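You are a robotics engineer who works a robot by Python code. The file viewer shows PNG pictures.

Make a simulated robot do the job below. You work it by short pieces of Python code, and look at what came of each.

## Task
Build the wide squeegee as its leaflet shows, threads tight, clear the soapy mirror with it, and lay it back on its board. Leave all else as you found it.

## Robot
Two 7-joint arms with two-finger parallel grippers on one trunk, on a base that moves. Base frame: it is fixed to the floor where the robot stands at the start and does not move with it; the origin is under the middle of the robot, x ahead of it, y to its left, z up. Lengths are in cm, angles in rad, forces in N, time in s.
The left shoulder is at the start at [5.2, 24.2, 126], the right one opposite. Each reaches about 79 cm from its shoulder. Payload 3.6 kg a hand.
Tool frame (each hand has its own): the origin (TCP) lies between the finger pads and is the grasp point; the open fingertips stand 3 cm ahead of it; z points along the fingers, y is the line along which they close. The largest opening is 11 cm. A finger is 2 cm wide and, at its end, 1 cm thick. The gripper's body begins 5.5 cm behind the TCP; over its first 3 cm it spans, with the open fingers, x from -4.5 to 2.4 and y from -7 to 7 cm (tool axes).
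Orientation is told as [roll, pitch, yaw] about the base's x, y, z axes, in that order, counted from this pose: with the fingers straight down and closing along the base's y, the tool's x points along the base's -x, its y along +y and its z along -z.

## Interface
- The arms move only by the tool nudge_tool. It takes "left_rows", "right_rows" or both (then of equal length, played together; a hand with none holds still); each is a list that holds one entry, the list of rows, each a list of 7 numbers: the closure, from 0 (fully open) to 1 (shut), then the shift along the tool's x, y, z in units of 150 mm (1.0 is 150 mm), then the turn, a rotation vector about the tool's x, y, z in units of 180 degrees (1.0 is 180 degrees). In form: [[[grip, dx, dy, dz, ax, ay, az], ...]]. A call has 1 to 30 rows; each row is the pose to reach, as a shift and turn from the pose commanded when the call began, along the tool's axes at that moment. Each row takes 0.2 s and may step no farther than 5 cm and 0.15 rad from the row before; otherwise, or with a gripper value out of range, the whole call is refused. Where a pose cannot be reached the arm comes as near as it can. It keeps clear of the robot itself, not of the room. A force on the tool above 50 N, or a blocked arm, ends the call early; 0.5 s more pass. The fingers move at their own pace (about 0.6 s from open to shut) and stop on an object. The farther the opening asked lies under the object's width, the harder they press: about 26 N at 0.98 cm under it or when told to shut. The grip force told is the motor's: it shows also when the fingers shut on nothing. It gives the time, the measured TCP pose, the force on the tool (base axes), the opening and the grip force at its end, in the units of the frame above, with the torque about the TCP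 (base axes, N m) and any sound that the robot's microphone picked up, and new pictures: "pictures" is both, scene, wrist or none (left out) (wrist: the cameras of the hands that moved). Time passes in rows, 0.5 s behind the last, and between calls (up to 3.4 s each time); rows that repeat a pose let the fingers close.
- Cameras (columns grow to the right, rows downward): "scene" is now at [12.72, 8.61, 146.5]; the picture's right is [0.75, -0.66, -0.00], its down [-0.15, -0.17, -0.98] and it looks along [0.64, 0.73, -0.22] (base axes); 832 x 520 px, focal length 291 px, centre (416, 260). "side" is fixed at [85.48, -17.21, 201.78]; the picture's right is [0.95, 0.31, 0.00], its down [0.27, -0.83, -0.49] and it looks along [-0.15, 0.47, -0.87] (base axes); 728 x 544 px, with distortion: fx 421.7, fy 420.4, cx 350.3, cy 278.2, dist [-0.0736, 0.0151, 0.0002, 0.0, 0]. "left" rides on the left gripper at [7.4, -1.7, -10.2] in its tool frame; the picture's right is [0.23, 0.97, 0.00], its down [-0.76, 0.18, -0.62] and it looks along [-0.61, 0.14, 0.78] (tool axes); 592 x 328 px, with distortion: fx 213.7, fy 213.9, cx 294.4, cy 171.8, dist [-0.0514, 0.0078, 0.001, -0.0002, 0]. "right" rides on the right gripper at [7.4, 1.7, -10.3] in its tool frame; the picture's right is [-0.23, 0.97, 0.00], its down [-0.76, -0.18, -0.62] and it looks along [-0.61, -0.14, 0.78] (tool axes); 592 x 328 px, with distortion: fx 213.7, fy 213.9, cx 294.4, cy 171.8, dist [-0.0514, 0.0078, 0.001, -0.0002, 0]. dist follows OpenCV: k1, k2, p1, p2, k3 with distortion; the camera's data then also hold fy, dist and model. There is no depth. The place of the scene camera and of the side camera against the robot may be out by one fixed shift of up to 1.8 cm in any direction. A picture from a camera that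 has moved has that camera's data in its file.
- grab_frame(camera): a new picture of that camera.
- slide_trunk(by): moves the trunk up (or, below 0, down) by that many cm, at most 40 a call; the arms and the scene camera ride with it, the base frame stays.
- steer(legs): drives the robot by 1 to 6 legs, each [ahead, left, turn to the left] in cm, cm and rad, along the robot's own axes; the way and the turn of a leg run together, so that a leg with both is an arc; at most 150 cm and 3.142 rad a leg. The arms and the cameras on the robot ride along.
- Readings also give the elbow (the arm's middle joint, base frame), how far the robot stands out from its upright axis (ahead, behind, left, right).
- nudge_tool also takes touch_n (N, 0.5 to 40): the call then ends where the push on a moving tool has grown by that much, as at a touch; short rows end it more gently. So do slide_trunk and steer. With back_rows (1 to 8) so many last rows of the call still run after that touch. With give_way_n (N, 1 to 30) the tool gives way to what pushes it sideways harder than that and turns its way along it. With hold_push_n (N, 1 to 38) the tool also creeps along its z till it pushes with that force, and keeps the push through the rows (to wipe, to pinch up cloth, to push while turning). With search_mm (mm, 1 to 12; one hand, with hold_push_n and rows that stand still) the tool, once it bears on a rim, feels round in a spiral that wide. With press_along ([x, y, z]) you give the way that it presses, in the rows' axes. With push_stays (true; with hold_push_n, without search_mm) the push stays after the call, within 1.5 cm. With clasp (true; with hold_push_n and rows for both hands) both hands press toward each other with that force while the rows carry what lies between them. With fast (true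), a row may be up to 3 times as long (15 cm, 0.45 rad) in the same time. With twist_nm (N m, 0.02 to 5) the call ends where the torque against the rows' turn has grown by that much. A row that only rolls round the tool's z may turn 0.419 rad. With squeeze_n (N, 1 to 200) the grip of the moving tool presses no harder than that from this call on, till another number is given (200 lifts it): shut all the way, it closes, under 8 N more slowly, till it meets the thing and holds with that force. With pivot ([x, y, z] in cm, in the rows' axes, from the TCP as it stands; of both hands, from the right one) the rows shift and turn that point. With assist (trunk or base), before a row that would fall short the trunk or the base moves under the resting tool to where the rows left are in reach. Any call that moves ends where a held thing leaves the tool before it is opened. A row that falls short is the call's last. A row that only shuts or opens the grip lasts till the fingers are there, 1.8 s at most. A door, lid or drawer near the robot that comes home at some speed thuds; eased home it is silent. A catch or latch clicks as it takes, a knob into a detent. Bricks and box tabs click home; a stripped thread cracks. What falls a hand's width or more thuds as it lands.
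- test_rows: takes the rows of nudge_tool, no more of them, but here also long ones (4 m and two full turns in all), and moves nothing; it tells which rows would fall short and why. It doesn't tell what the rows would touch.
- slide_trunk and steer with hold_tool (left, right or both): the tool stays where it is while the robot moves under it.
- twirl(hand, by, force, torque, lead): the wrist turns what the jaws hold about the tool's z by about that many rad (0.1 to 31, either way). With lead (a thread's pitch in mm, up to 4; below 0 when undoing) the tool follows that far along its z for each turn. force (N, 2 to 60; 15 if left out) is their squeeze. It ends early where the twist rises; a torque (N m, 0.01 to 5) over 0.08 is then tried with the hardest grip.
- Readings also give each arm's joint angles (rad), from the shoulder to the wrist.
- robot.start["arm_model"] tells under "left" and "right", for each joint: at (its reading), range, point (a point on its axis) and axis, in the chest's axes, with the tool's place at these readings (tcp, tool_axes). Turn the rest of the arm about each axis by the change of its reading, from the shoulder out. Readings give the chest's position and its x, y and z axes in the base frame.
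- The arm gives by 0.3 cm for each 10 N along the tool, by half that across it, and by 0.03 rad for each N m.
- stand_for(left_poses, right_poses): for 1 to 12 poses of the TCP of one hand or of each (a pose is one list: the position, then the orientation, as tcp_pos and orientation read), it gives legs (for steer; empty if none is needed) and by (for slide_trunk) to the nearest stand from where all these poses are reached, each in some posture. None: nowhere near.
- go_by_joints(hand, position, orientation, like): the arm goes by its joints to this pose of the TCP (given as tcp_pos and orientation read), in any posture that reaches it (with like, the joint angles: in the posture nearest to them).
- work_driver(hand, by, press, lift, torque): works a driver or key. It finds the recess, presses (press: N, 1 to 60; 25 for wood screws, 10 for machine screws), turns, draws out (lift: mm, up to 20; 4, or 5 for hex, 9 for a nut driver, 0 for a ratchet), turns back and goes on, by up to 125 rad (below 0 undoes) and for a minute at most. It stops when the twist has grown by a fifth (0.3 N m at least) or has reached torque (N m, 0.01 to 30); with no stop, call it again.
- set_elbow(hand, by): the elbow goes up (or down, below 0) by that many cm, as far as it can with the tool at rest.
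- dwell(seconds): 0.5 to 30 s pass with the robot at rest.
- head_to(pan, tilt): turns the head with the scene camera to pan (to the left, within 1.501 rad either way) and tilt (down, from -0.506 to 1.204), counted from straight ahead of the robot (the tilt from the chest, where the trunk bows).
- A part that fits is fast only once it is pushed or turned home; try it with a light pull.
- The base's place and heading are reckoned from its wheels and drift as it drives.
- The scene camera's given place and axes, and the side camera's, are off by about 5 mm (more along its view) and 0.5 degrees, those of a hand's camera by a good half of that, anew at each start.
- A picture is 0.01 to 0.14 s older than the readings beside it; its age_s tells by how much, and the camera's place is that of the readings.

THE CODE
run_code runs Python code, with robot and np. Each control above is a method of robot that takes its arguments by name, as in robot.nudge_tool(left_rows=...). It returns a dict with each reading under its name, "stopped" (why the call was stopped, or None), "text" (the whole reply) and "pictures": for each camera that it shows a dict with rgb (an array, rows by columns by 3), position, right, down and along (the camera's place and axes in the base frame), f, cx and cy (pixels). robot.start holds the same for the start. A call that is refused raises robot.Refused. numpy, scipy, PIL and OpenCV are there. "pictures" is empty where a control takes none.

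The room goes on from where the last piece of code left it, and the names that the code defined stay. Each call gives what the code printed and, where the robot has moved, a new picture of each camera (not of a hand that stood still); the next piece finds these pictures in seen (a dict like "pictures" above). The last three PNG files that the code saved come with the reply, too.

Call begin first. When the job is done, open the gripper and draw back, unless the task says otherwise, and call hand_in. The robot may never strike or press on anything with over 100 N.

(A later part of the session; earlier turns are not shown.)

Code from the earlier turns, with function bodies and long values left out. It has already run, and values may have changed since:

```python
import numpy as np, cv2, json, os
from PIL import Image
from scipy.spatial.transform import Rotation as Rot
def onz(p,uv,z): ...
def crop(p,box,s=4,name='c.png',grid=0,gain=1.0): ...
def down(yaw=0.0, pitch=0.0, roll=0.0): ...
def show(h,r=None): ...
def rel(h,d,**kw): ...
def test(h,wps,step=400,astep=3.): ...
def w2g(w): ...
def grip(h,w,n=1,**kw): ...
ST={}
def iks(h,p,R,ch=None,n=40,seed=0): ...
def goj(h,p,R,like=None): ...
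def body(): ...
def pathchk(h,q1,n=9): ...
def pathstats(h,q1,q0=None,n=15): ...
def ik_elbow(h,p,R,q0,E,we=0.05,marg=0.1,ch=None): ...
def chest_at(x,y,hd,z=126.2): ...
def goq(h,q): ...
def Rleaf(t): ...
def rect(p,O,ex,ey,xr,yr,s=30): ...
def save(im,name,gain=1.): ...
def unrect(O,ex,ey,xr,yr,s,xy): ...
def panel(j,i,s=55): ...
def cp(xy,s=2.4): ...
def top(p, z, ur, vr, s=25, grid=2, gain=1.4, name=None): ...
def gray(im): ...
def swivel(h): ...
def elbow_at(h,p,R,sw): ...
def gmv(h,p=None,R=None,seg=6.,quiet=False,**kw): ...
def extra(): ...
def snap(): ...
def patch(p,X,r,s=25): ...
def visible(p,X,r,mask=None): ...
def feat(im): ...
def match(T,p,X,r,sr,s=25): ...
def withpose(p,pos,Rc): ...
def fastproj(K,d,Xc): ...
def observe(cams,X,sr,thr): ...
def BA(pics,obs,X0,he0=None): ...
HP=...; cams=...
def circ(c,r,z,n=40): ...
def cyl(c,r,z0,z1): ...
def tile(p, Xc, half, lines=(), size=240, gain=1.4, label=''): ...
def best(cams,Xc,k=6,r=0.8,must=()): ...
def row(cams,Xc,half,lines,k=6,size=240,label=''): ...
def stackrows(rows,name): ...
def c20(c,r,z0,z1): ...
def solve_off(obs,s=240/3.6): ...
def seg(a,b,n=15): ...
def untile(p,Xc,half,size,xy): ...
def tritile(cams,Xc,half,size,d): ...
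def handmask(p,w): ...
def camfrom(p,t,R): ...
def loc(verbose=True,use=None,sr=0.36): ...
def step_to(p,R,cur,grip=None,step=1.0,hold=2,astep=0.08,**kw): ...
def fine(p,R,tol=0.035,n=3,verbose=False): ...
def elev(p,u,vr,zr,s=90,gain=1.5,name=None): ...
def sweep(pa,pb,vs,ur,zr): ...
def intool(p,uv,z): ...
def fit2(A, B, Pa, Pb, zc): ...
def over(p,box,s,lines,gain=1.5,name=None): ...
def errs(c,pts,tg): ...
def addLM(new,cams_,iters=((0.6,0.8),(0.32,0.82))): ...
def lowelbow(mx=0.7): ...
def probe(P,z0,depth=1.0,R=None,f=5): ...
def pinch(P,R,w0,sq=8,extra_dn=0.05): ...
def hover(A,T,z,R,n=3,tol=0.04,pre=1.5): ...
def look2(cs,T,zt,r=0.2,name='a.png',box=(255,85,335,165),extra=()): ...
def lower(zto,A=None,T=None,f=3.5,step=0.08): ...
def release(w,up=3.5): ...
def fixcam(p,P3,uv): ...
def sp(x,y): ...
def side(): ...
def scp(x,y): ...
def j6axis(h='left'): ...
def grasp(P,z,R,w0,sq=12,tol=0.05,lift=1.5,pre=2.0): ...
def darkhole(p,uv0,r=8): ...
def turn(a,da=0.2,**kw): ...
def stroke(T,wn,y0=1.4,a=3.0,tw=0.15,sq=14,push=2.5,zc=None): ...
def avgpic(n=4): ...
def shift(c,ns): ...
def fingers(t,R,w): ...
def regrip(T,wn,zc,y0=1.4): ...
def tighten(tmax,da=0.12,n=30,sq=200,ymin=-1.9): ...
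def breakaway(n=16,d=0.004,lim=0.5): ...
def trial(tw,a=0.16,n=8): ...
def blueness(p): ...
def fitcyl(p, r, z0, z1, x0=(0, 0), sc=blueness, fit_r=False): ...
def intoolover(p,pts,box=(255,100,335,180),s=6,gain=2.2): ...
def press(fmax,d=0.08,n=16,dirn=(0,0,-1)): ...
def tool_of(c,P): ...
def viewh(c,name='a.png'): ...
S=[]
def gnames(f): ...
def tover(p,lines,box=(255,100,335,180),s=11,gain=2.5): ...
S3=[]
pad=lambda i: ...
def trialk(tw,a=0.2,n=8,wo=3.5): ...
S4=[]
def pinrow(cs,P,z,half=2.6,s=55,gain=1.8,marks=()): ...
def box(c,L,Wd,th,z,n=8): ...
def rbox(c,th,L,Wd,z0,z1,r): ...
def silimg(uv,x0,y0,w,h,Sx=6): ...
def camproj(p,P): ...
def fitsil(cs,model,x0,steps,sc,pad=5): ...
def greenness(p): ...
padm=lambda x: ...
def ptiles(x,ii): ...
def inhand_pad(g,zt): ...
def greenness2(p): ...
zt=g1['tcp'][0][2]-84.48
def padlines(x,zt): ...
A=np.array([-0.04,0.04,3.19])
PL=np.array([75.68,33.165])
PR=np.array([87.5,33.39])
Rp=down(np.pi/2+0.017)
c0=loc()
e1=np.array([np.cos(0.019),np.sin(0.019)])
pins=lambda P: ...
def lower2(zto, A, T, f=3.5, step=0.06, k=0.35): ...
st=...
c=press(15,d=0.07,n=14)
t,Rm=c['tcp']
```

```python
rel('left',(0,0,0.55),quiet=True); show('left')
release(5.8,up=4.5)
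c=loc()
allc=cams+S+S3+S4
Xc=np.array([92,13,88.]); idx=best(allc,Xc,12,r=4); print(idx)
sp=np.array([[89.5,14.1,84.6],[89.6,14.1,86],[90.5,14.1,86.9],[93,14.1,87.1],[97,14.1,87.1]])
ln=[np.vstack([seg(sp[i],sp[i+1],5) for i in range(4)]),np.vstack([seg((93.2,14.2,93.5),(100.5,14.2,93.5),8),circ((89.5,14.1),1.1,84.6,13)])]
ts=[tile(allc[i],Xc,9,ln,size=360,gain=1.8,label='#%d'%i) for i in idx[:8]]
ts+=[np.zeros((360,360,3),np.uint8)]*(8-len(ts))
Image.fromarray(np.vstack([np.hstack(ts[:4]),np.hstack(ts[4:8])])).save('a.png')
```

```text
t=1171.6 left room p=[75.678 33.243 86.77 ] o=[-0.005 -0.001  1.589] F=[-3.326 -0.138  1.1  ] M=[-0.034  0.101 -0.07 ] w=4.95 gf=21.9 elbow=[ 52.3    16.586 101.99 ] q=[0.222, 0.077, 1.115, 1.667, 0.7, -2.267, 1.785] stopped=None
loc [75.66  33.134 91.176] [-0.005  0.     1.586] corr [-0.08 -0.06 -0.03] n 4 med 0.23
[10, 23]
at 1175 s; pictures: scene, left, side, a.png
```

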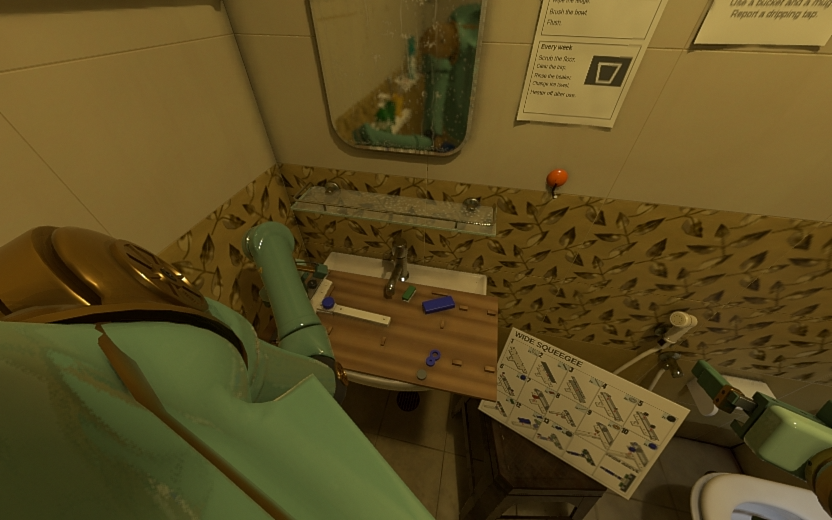

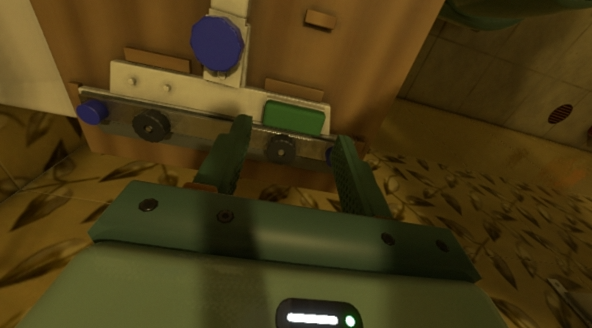

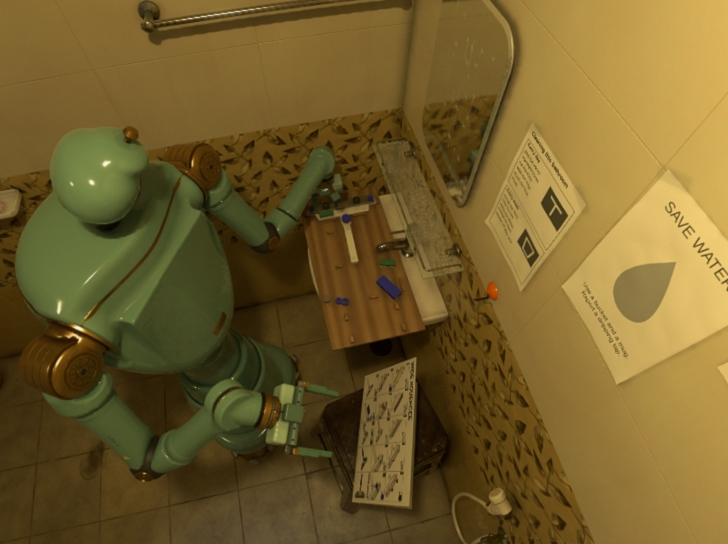

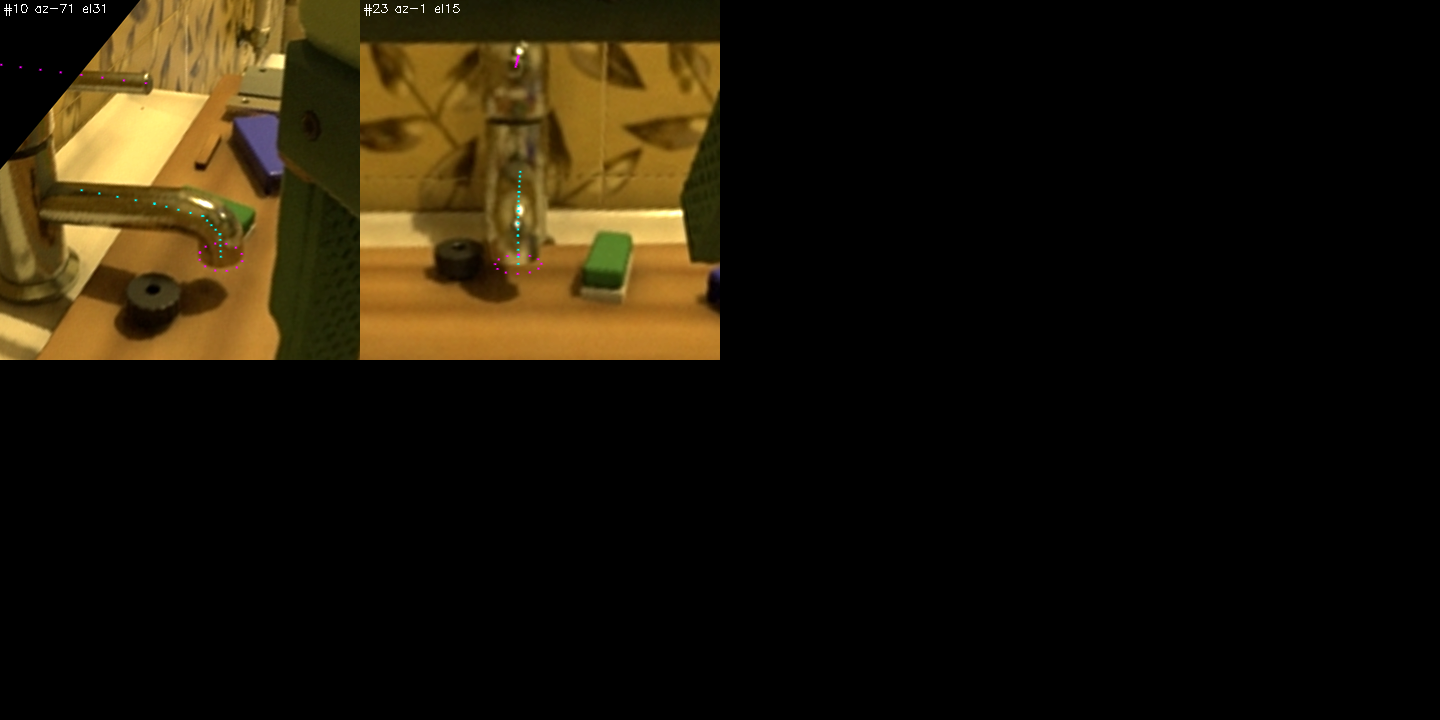

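```python
def onx(uv,xv=1.0):
    a=intool(c,uv,3.0)-HP; return HP+a*(xv-HP[0])/a[0]
Image.fromarray(crop(c,(175,105,275,205),9,None,grid=10,gain=3)).save('a.png')
for uv in [(238,117),(233,124),(231,135),(222,136),(215,146),(198,170),(195,182),(183,185)]: print(uv,onx(uv).round(2),onx(uv,1.2).round(2))
print(ST['left_gripper_width'])
```

```text
(238, 117) [ 1.   -3.78  2.45] [ 1.2  -3.71  2.05]
(233, 124) [ 1.   -3.86  1.42] [ 1.2  -3.79  1.05]
(231, 135) [ 1.   -3.69  0.15] [ 1.2  -3.63 -0.18]
(222, 136) [ 1.   -4.11 -0.12] [ 1.2  -4.03 -0.44]
(215, 146) [ 1.   -4.19 -1.16] [ 1.2  -4.11 -1.45]
(198, 170) [ 1.   -4.35 -3.14] [ 1.2  -4.26 -3.36]
(195, 182) [ 1.   -4.22 -3.87] [ 1.2  -4.13 -4.07]
(183, 185) [ 1.   -4.58 -4.14] [ 1.2  -4.49 -4.33]
5.85
at 1175 s; pictures: a.png
```

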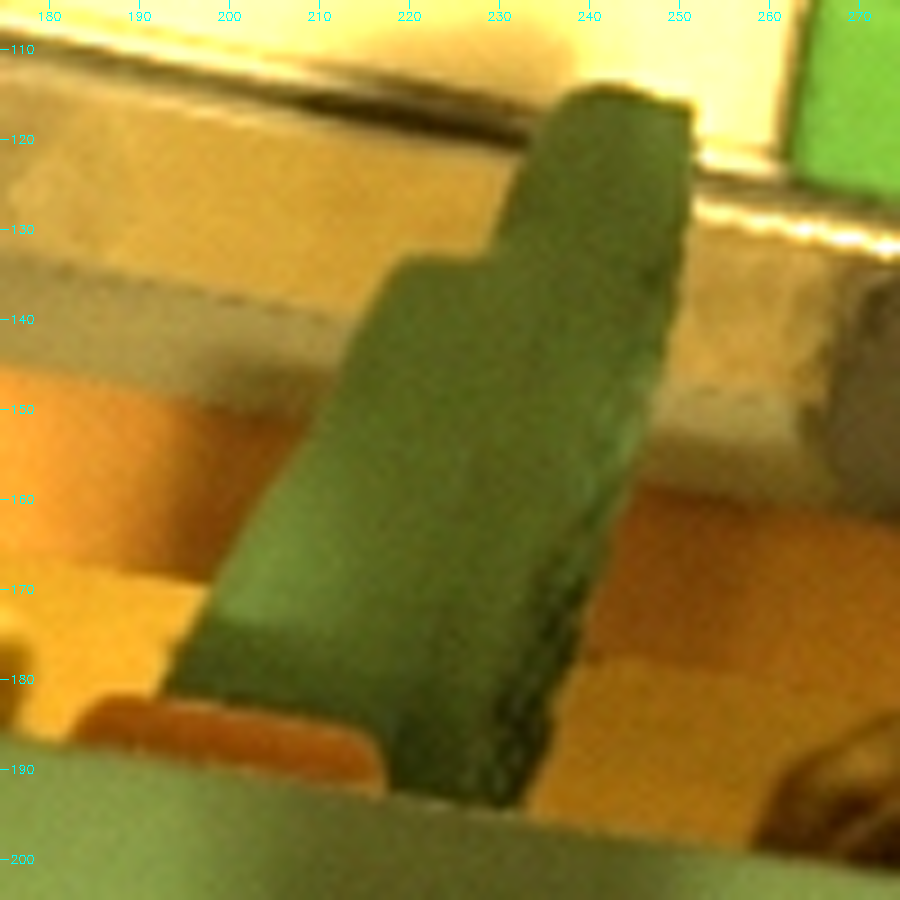

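```python
Rb=down(-0.25,-0.45)
Rb=Rot.from_rotvec(0.05*np.array([np.cos(-0.25),np.sin(-0.25),0])).as_matrix()@Rb
print(Rb[:,2],down(-0.25,-0.45)[:,2])
tipB=np.array([90.2,9.75,83.4]); PB=tipB-3.15*Rb[:,2]; print(PB)
gmv('left',(76,22,95),down(0.7),quiet=True); lowelbow()
gmv('left',(80,11.5,94),Rb,grip=w2g(2.8),quiet=True); lowelbow()
gmv('left',PB-4.0*Rb[:,2],Rb,quiet=True,step=1.0,touch_n=5); show('left')
c=loc()
xB=np.array([91.26,9.48,-0.25])
Image.fromarray(over(c,(235,70,365,190),8,[box(xB[:2],5,2,xB[2],82.72,12),box(xB[:2],5,2,xB[2],84.3,12),circ((89.5,14.1),1.1,84.6,21)]+fingers(PB,Rb,2.8),gain=2)).save('a.png')
```

```text
[ 0.433 -0.064 -0.899] [ 0.421 -0.108 -0.9  ]
[88.837  9.952 86.233]
t=1183.2 left room p=[87.067 10.112 89.99 ] o=[ 0.05  -0.454 -0.266] F=[0.411 0.107 0.2  ] M=[ 0.009 -0.005 -0.03 ] w=2.85 gf=0.0 elbow=[ 51.362  18.724 101.68 ] q=[0.112, 0.194, 0.264, 1.747, 0.623, -1.676, 0.539] stopped=None
loc (reading only) [87.067 10.112 89.99 ] [ 0.05  -0.454 -0.266]
at 1183 s; pictures: scene, left, side, a.png
```

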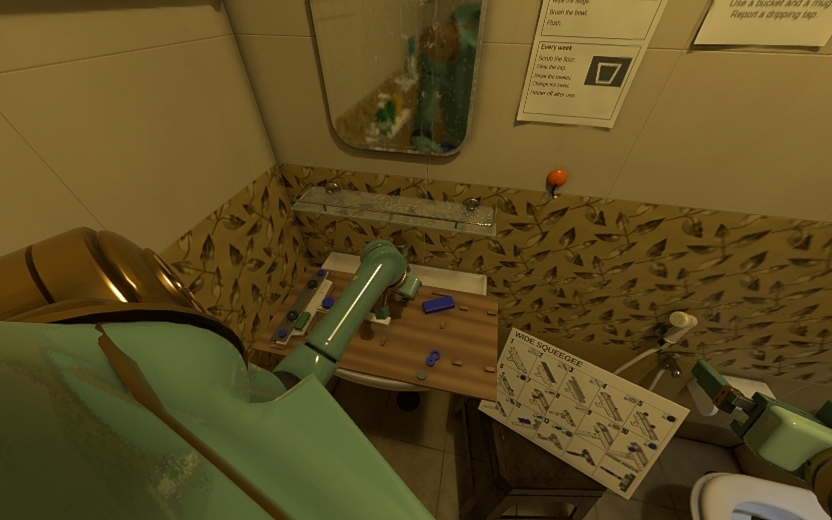

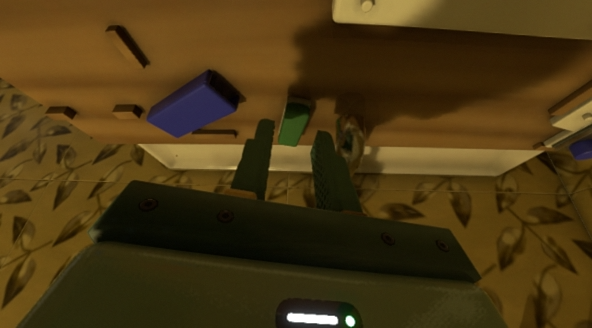

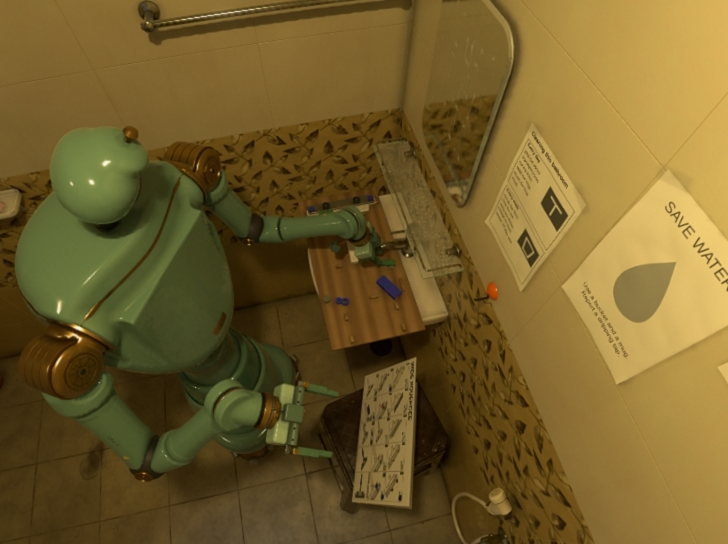

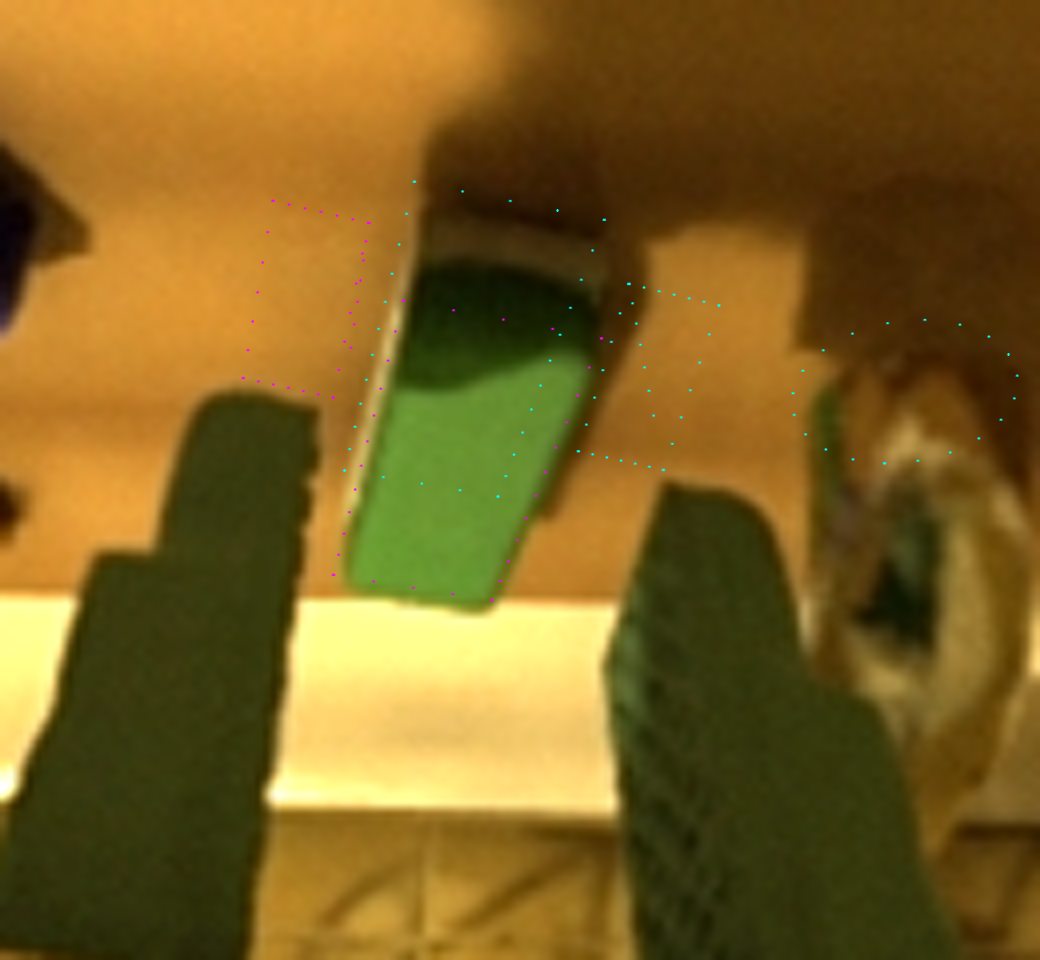

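```python
PB2=PB+np.array([0.15,0.0,0.0])
c=loc(False); step_to(PB2-1.8*Rb[:,2],Rb,c['tcp'],step=0.3,touch_n=4); show('left')
if not ST['stopped']:
    c=loc(False); step_to(PB2,Rb,c['tcp'],step=0.2,touch_n=4); show('left')
g0=loc()
if not ST['stopped']:
    grip('left',0,squeeze_n=16); g1=loc()
    rel('left',(-0.3,-0.1,1.0),step=0.25,touch_n=5); g2=loc()
    Image.fromarray(np.hstack([crop(g,(245,95,345,185),5,None,grid=10,gain=2.2) for g in (g0,g1,g2)])).save('a.png')
```

```text
t=1185.6 left room p=[88.116 10.123 87.68 ] o=[ 0.057 -0.449 -0.278] F=[ 0.675 -0.628 -0.4  ] M=[ 0.009 -0.005 -0.04 ] w=2.85 gf=0.1 elbow=[ 52.096  19.244 102.56 ] q=[0.133, 0.218, 0.236, 1.635, 0.588, -1.566, 0.499] stopped=None
t=1187.9 left room p=[89.18  10.079 86.31 ] o=[ 0.057 -0.449 -0.276] F=[ 0.006 -0.583 -0.5  ] M=[-0.014 -0.004  0.   ] w=2.85 gf=0.1 elbow=[ 53.342  19.314 102.21 ] q=[0.157, 0.23, 0.218, 1.553, 0.564, -1.492, 0.476] stopped=None
loc (reading only) [89.18  10.079 86.31 ] [ 0.057 -0.449 -0.276]
t=1188.9 left room p=[89.156 10.058 86.29 ] o=[ 0.057 -0.449 -0.276] F=[ 0.604 -0.354 -0.4  ] M=[0.012 0.04  0.01 ] w=1.98 gf=15.2 elbow=[ 53.342  19.314 102.21 ] q=[0.157, 0.229, 0.218, 1.553, 0.562, -1.494, 0.478] stopped=None
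loc (reading only) [89.156 10.058 86.29 ] [ 0.057 -0.449 -0.276]
t=1190.3 left room p=[88.841  9.757 87.39 ] o=[ 0.057 -0.449 -0.278] F=[ 0.827 -0.369 -0.4  ] M=[ 0.005  0.009 -0.03 ] w=1.98 gf=15.0 elbow=[ 52.953  19.461 102.1  ] q=[0.154, 0.222, 0.227, 1.597, 0.578, -1.545, 0.492] stopped=None
loc (reading only) [88.841  9.757 87.39 ] [ 0.057 -0.449 -0.278]
at 1190 s; pictures: scene, left, side, a.png
```

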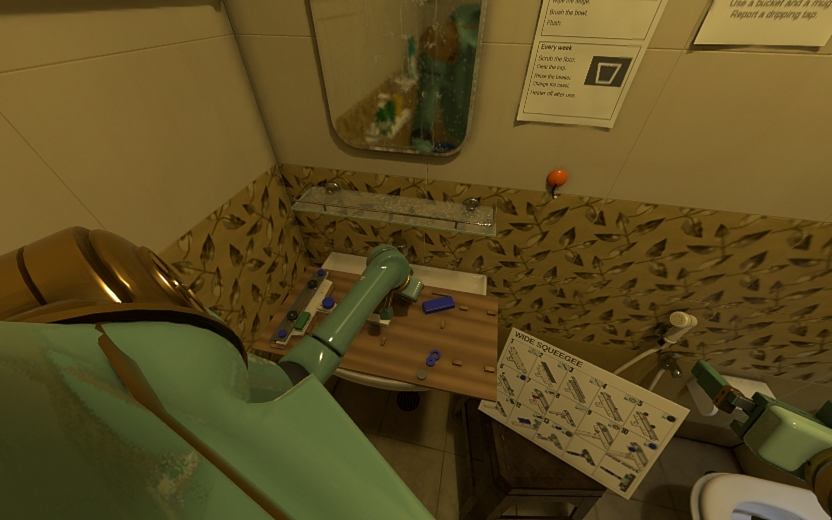

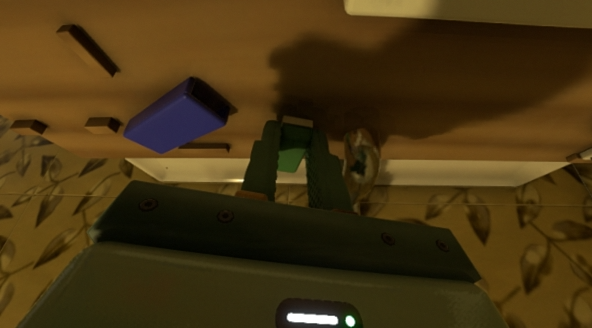

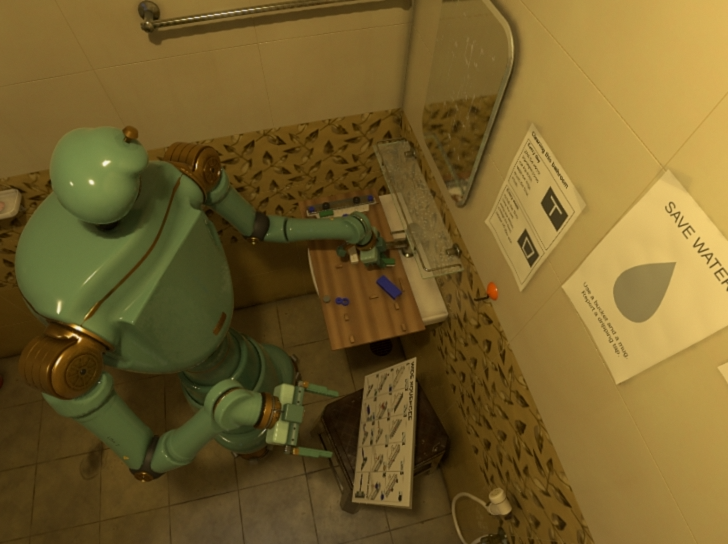

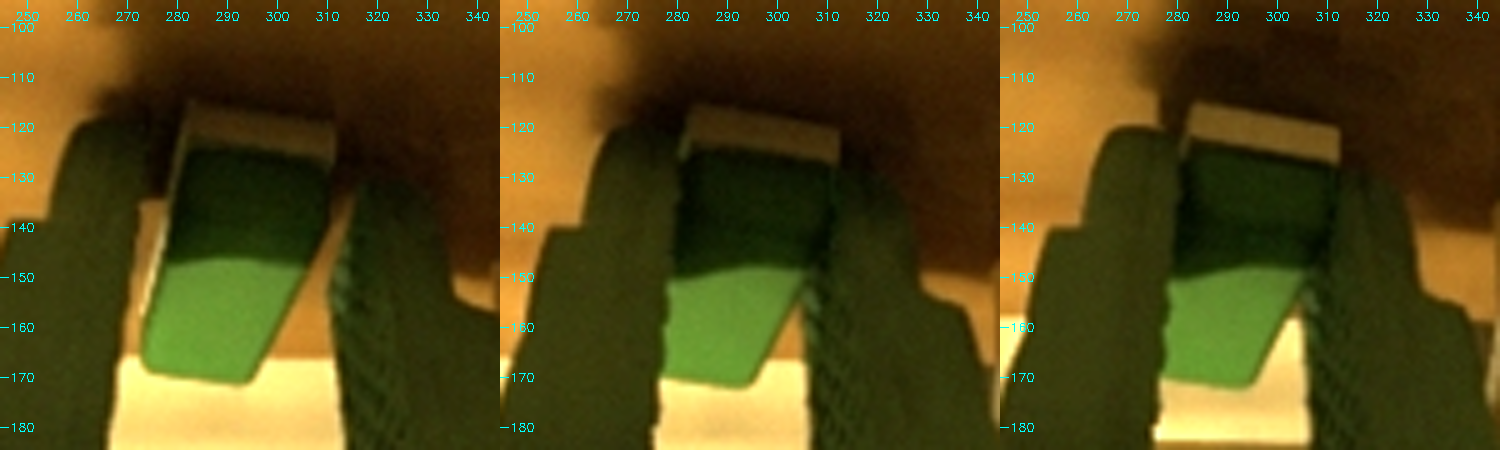

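```python
rel('left',(-3,-1.0,0.6),step=0.6,touch_n=5,quiet=True)
Rb2=down(-0.1,-0.45)
gmv('left',(79.8,6.8,87.6),Rb2,step=1.0,touch_n=5)
r=rel('left',(0,0,-1.6),step=0.08,touch_n=3); 
release(3.0,up=4)
gmv('left',(82,6.5,90.5),down(1.47),grip=w2g(6.2),quiet=True); lowelbow(); c=loc()
xb,cst=fitsil([c],lambda x:rbox(x[:2],x[2],4.9,1.96,83.62,84.48,0.25),np.array([82,6.55,-0.1]),np.array([.08,.08,.03]),greenness); print(xb,cst)
Image.fromarray(over(c,(235,70,365,170),8,[box(xb[:2],5,2,xb[2],82.72,12),box(xb[:2],5,2,xb[2],84.3,12)],gain=2)).save('a.png')
```

```text
t=1195.0 left room p=[80.007  6.529 87.66 ] o=[ 0.005 -0.454 -0.103] F=[0.339 0.381 0.3  ] M=[ 0.009 -0.005 -0.01 ] w=1.97 gf=14.6 elbow=[ 44.457  16.453 100.93 ] q=[-0.044, 0.009, 0.209, 1.899, 0.417, -1.632, 0.705] stopped=None
t=1199.7 left room p=[79.816  6.479 86.12 ] o=[ 0.005 -0.454 -0.103] F=[-0.872 -0.301  1.7  ] M=[0.024 0.021 0.04 ] w=1.97 gf=15.3 elbow=[ 44.05   16.668 100.83 ] q=[-0.052, 0.019, 0.197, 1.857, 0.396, -1.569, 0.696] stopped=stopped in row 20 (left hand): the force on the tool changed by as much as was asked; the commanded pose now lies on the row's line, as far along as the tool got
   >> stopped in row 20 (left hand): the force on the tool changed by as much as was asked; the commanded pose now lies on the row's line, as far along as the tool got
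loc (reading only) [82.217  6.324 90.42 ] [0.006 0.    1.476]
[82.425  6.423 -0.102] 11.558572486184303
at 1206 s; pictures: scene, left, side, a.png
```

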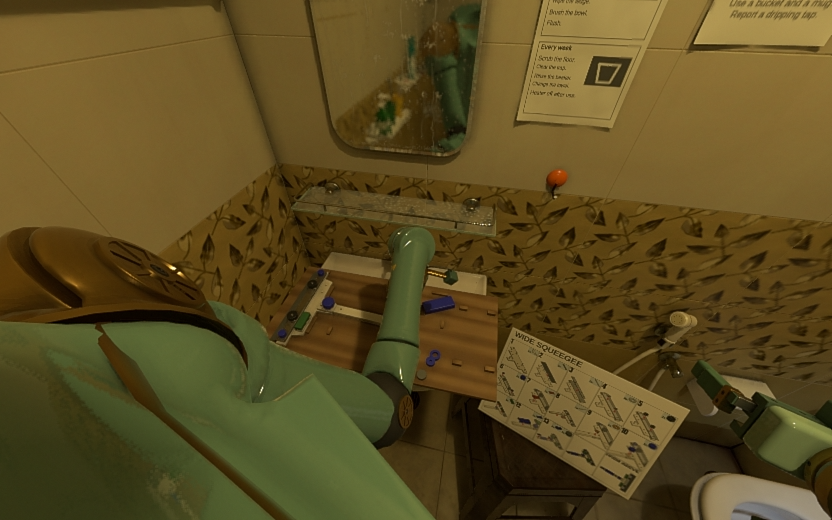

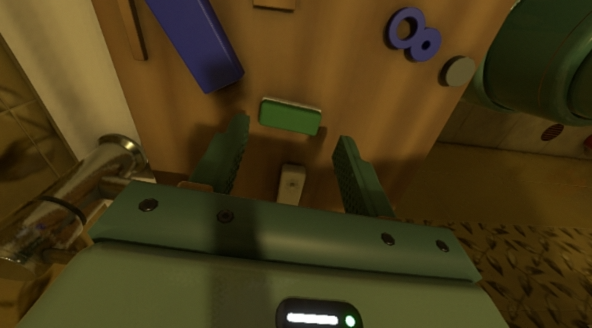

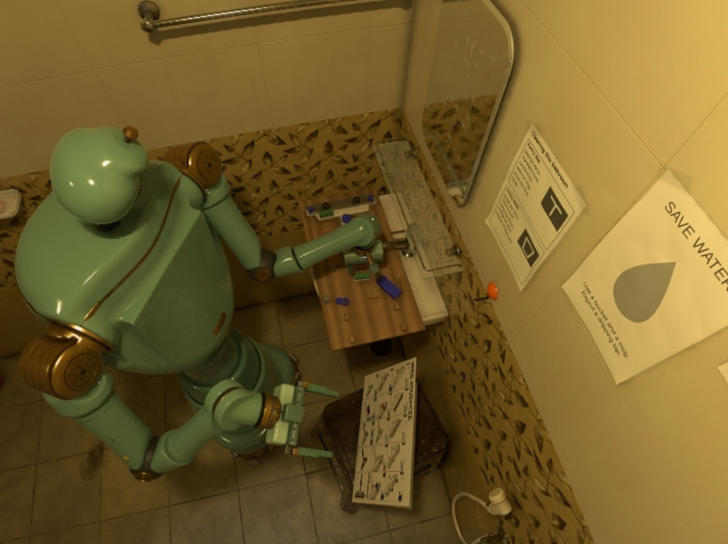

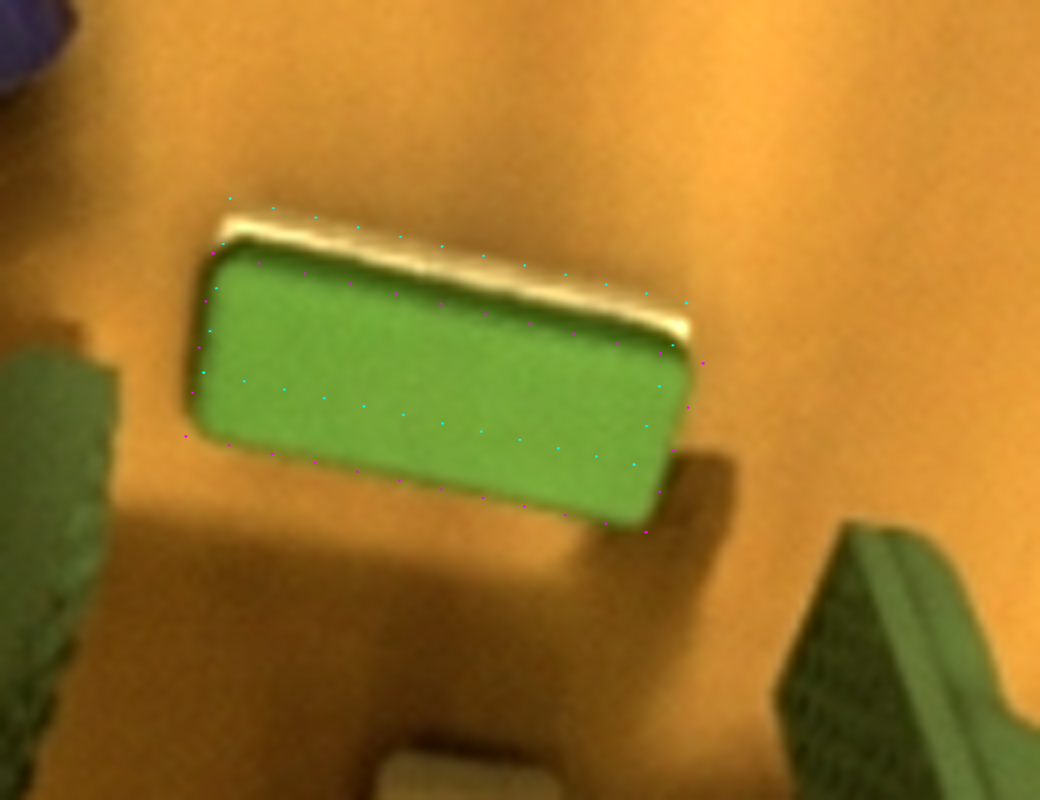

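```python
print([onz(c,uv,z).round(2) for uv,z in [((205,93),84.3),((243,72),84.3),((240,82),82.8)]])
Rp=down(-0.102+np.pi/2)
g0,g1,g2=grasp((82.42,6.47),86.2,Rp,5.9,sq=22,lift=1.5,pre=2.2)
zt=g1['tcp'][0][2]-84.48; print(zt)
x,cst,model=inhand_pad(g2,zt); print(x,cst)
Image.fromarray(tover(g2,padlines((x[0],0.04,x[2]),zt),box=(240,100,350,180),s=12,gain=2.2)).save('b.png')
```

```text
[array([89.09,  5.05, 84.3 ]), array([86.19,  3.18, 84.3 ]), array([86.71,  4.38, 82.8 ])]
fine [82.563  6.539 88.5  ] [-0.003 -0.002  1.467] err [-0.143 -0.069 -0.1  ] [-0.002  0.003  0.002]
fine [82.521  6.448 86.18 ] [-0.001 -0.005  1.465] err [-0.101  0.022  0.02 ] [-0.005  0.002  0.004]
t=1211.9 left room p=[82.564  6.422 86.14 ] o=[-0.001 -0.005  1.465] F=[0.907 0.164 1.5  ] M=[ 0.048 -0.017 -0.01 ] w=4.93 gf=20.5 elbow=[ 53.477   6.845 103.56 ] q=[0.389, -0.14, 0.545, 1.504, 0.44, -2.133, 2.187] stopped=None
loc (reading only) [82.564  6.422 86.14 ] [-0.001 -0.005  1.465]
t=1213.2 left room p=[82.515  6.497 87.69 ] o=[-0.001 -0.005  1.465] F=[-0.244  0.375 -0.1  ] M=[ 0.032  0.016 -0.01 ] w=4.93 gf=20.4 elbow=[ 53.565   6.086 104.14 ] q=[0.405, -0.164, 0.567, 1.55, 0.442, -2.192, 2.19] stopped=None
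loc (reading only) [82.515  6.497 87.69 ] [-0.001 -0.005  1.465]
1.6599999999999824
[ 0.056  0.144 -0.001] 6.771870230568904
at 1213 s; pictures: scene, left, side, a.png, b.png
```

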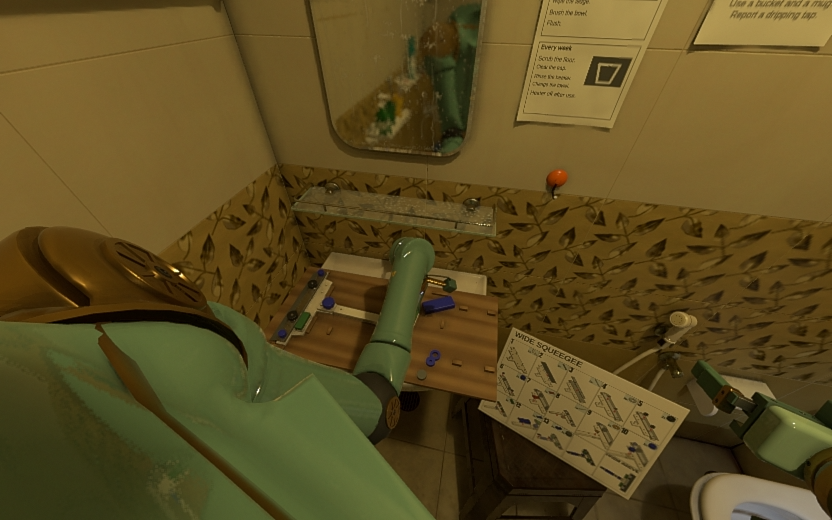

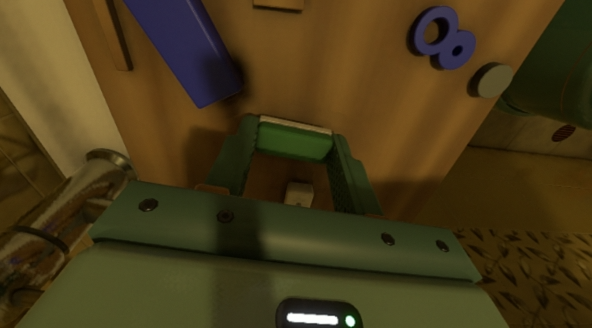

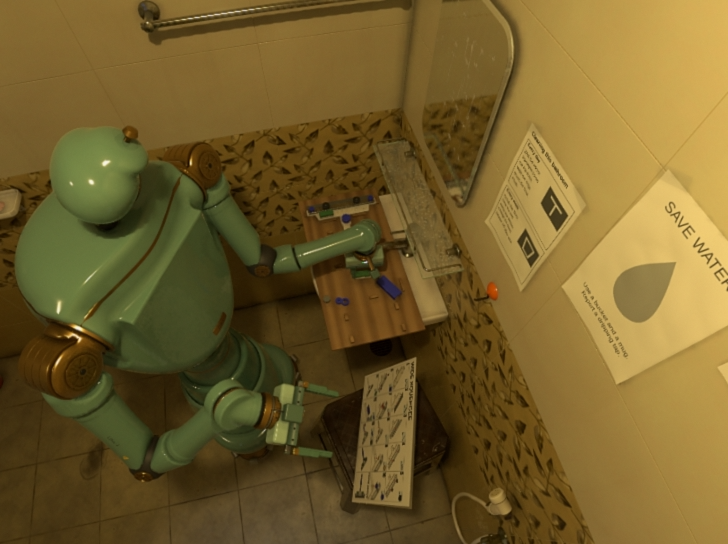

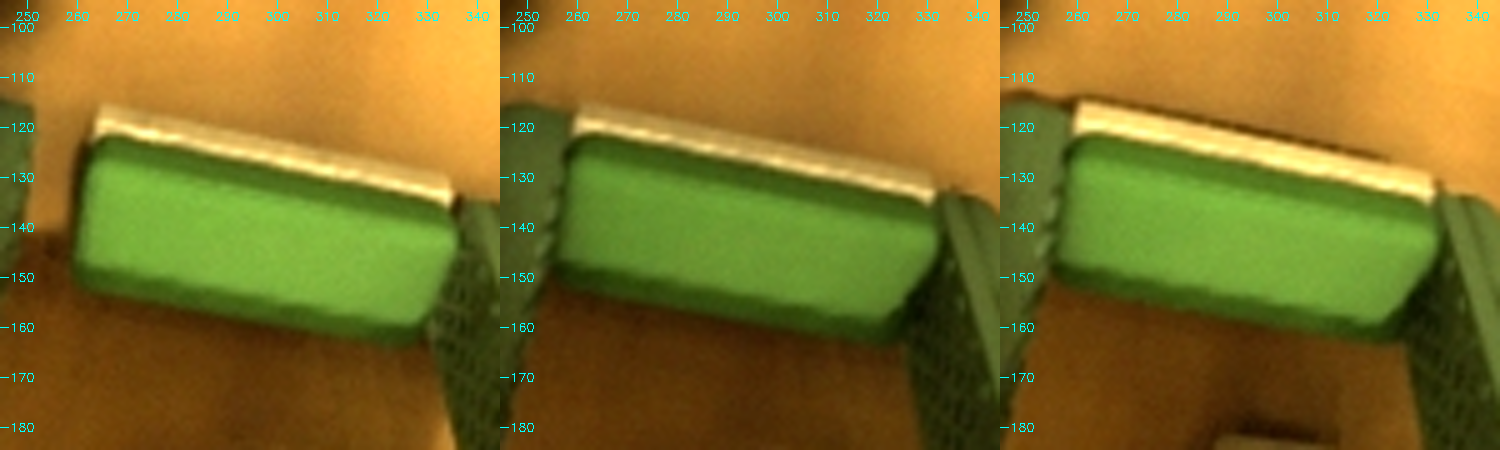

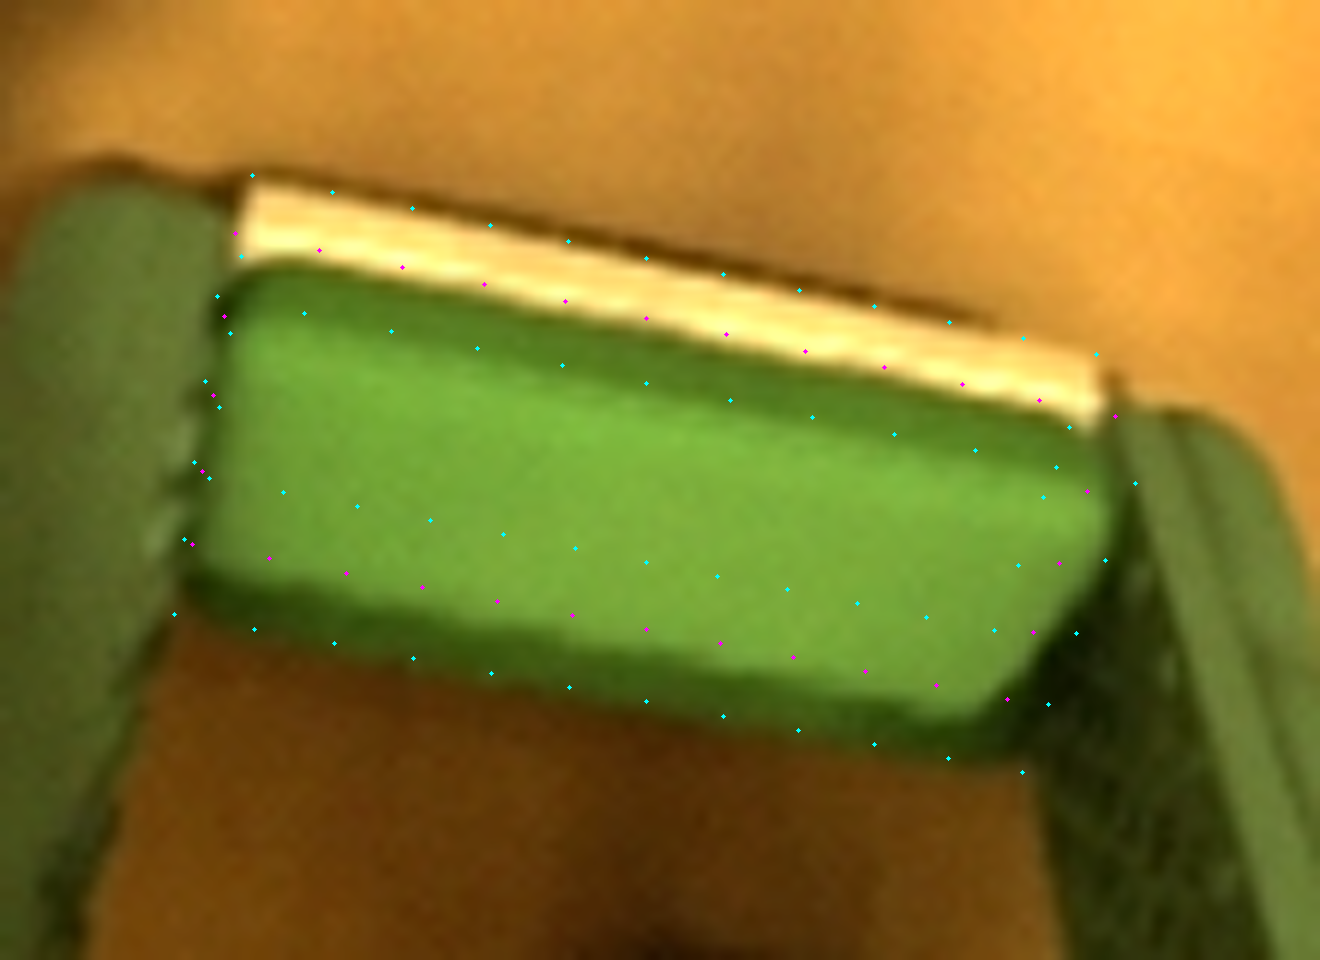

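```python
A=np.array([0.056,0.04,3.42]); Rp=down(np.pi/2+0.017)
gmv('left',(81.5,8,91),Rp,quiet=True,step=1.0,touch_n=6)
gmv('left',(82,31,91),Rp,quiet=True,step=1.5); lowelbow()
gmv('left',(PR[0],PR[1],90.2),Rp,quiet=True,step=0.8,touch_n=6)
c0=loc()
c1,c=hover(A,PR,87.85,Rp,pre=1.5); show('left')
Image.fromarray(np.vstack([over(q,(235,85,355,150),9,pins(PR),gain=1.6) for q in (c0,c)])).save('a.png')
```

```text
loc [87.308 33.464 90.257] [-0.002  0.001  1.588] corr [-0.09  0.03 -0.  ] n 4 med 0.19
hover [87.457 33.32  87.793] [-0.001  0.001  1.587] err [0.077 0.13 ]
t=1226.3 left room p=[87.461 33.316 87.84 ] o=[-0.001  0.001  1.587] F=[ 0.669 -0.044  0.2  ] M=[-0.002  0.036  0.   ] w=4.93 gf=20.1 elbow=[ 60.632  22.123 106.54 ] q=[0.387, 0.405, 0.836, 1.168, 0.71, -2.077, 1.906] stopped=None
at 1226 s; pictures: scene, left, side, a.png
```

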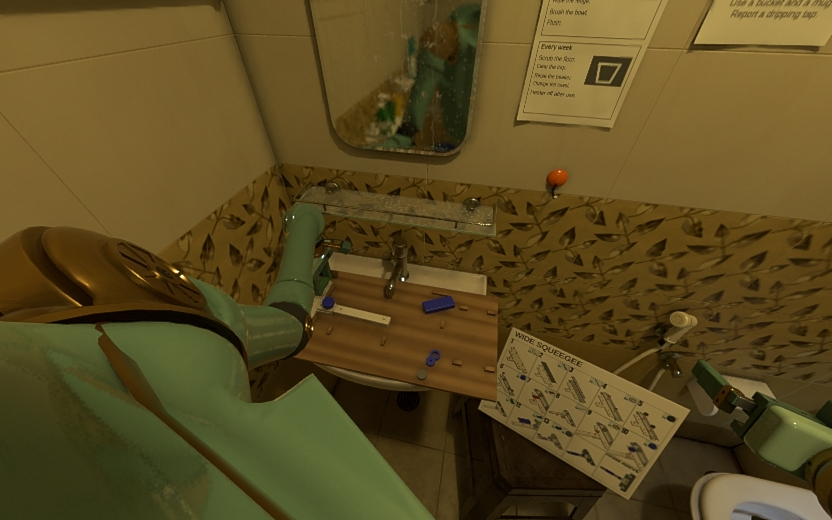

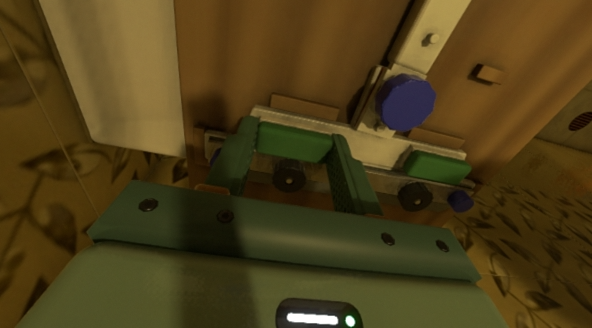

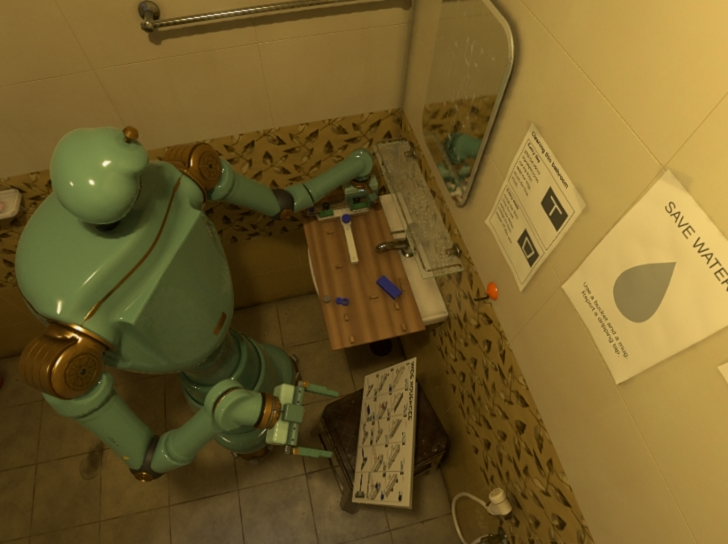

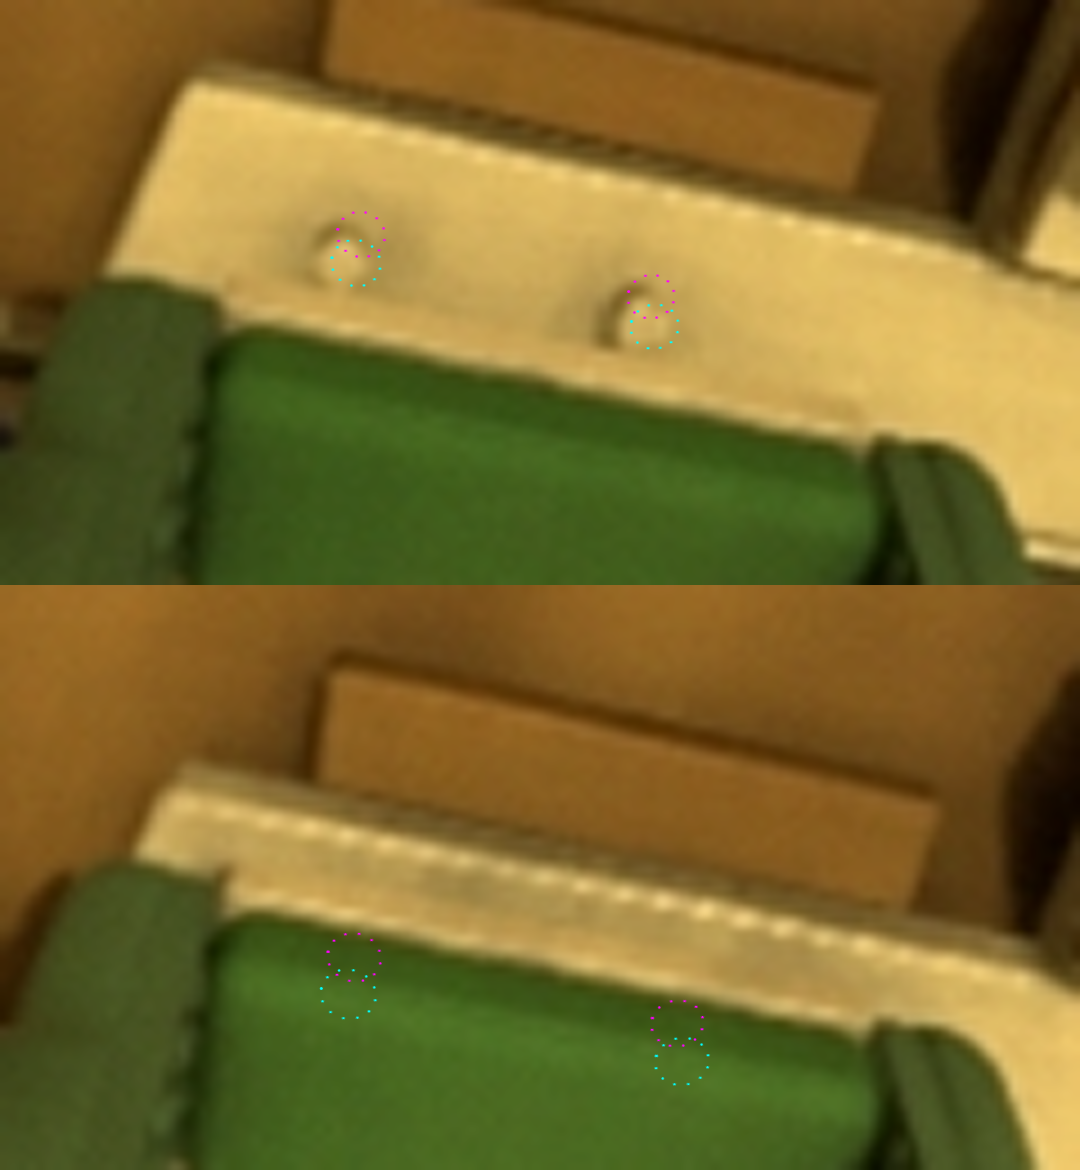

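```python
PR=np.array([87.59,33.42])
c2,st=lower2(87.62,A,PR,k=0.5)
if not st: c3,st=lower2(86.85,A,PR,f=4)
```

```text
lower [87.6   33.409 87.719] F [ 0.375  0.244 -1.   ]  [-0.028  0.025] 
   err [0.02  0.071]
lower [87.606 33.458 87.01 ] F [-0.913  0.419  1.7  ] stopped [ 0.006 -0.02 ] the commanded pose now lies on the row's line, as far along as the tool got
   err [0.016 0.016]
at 1231 s; pictures: scene, left, side
```

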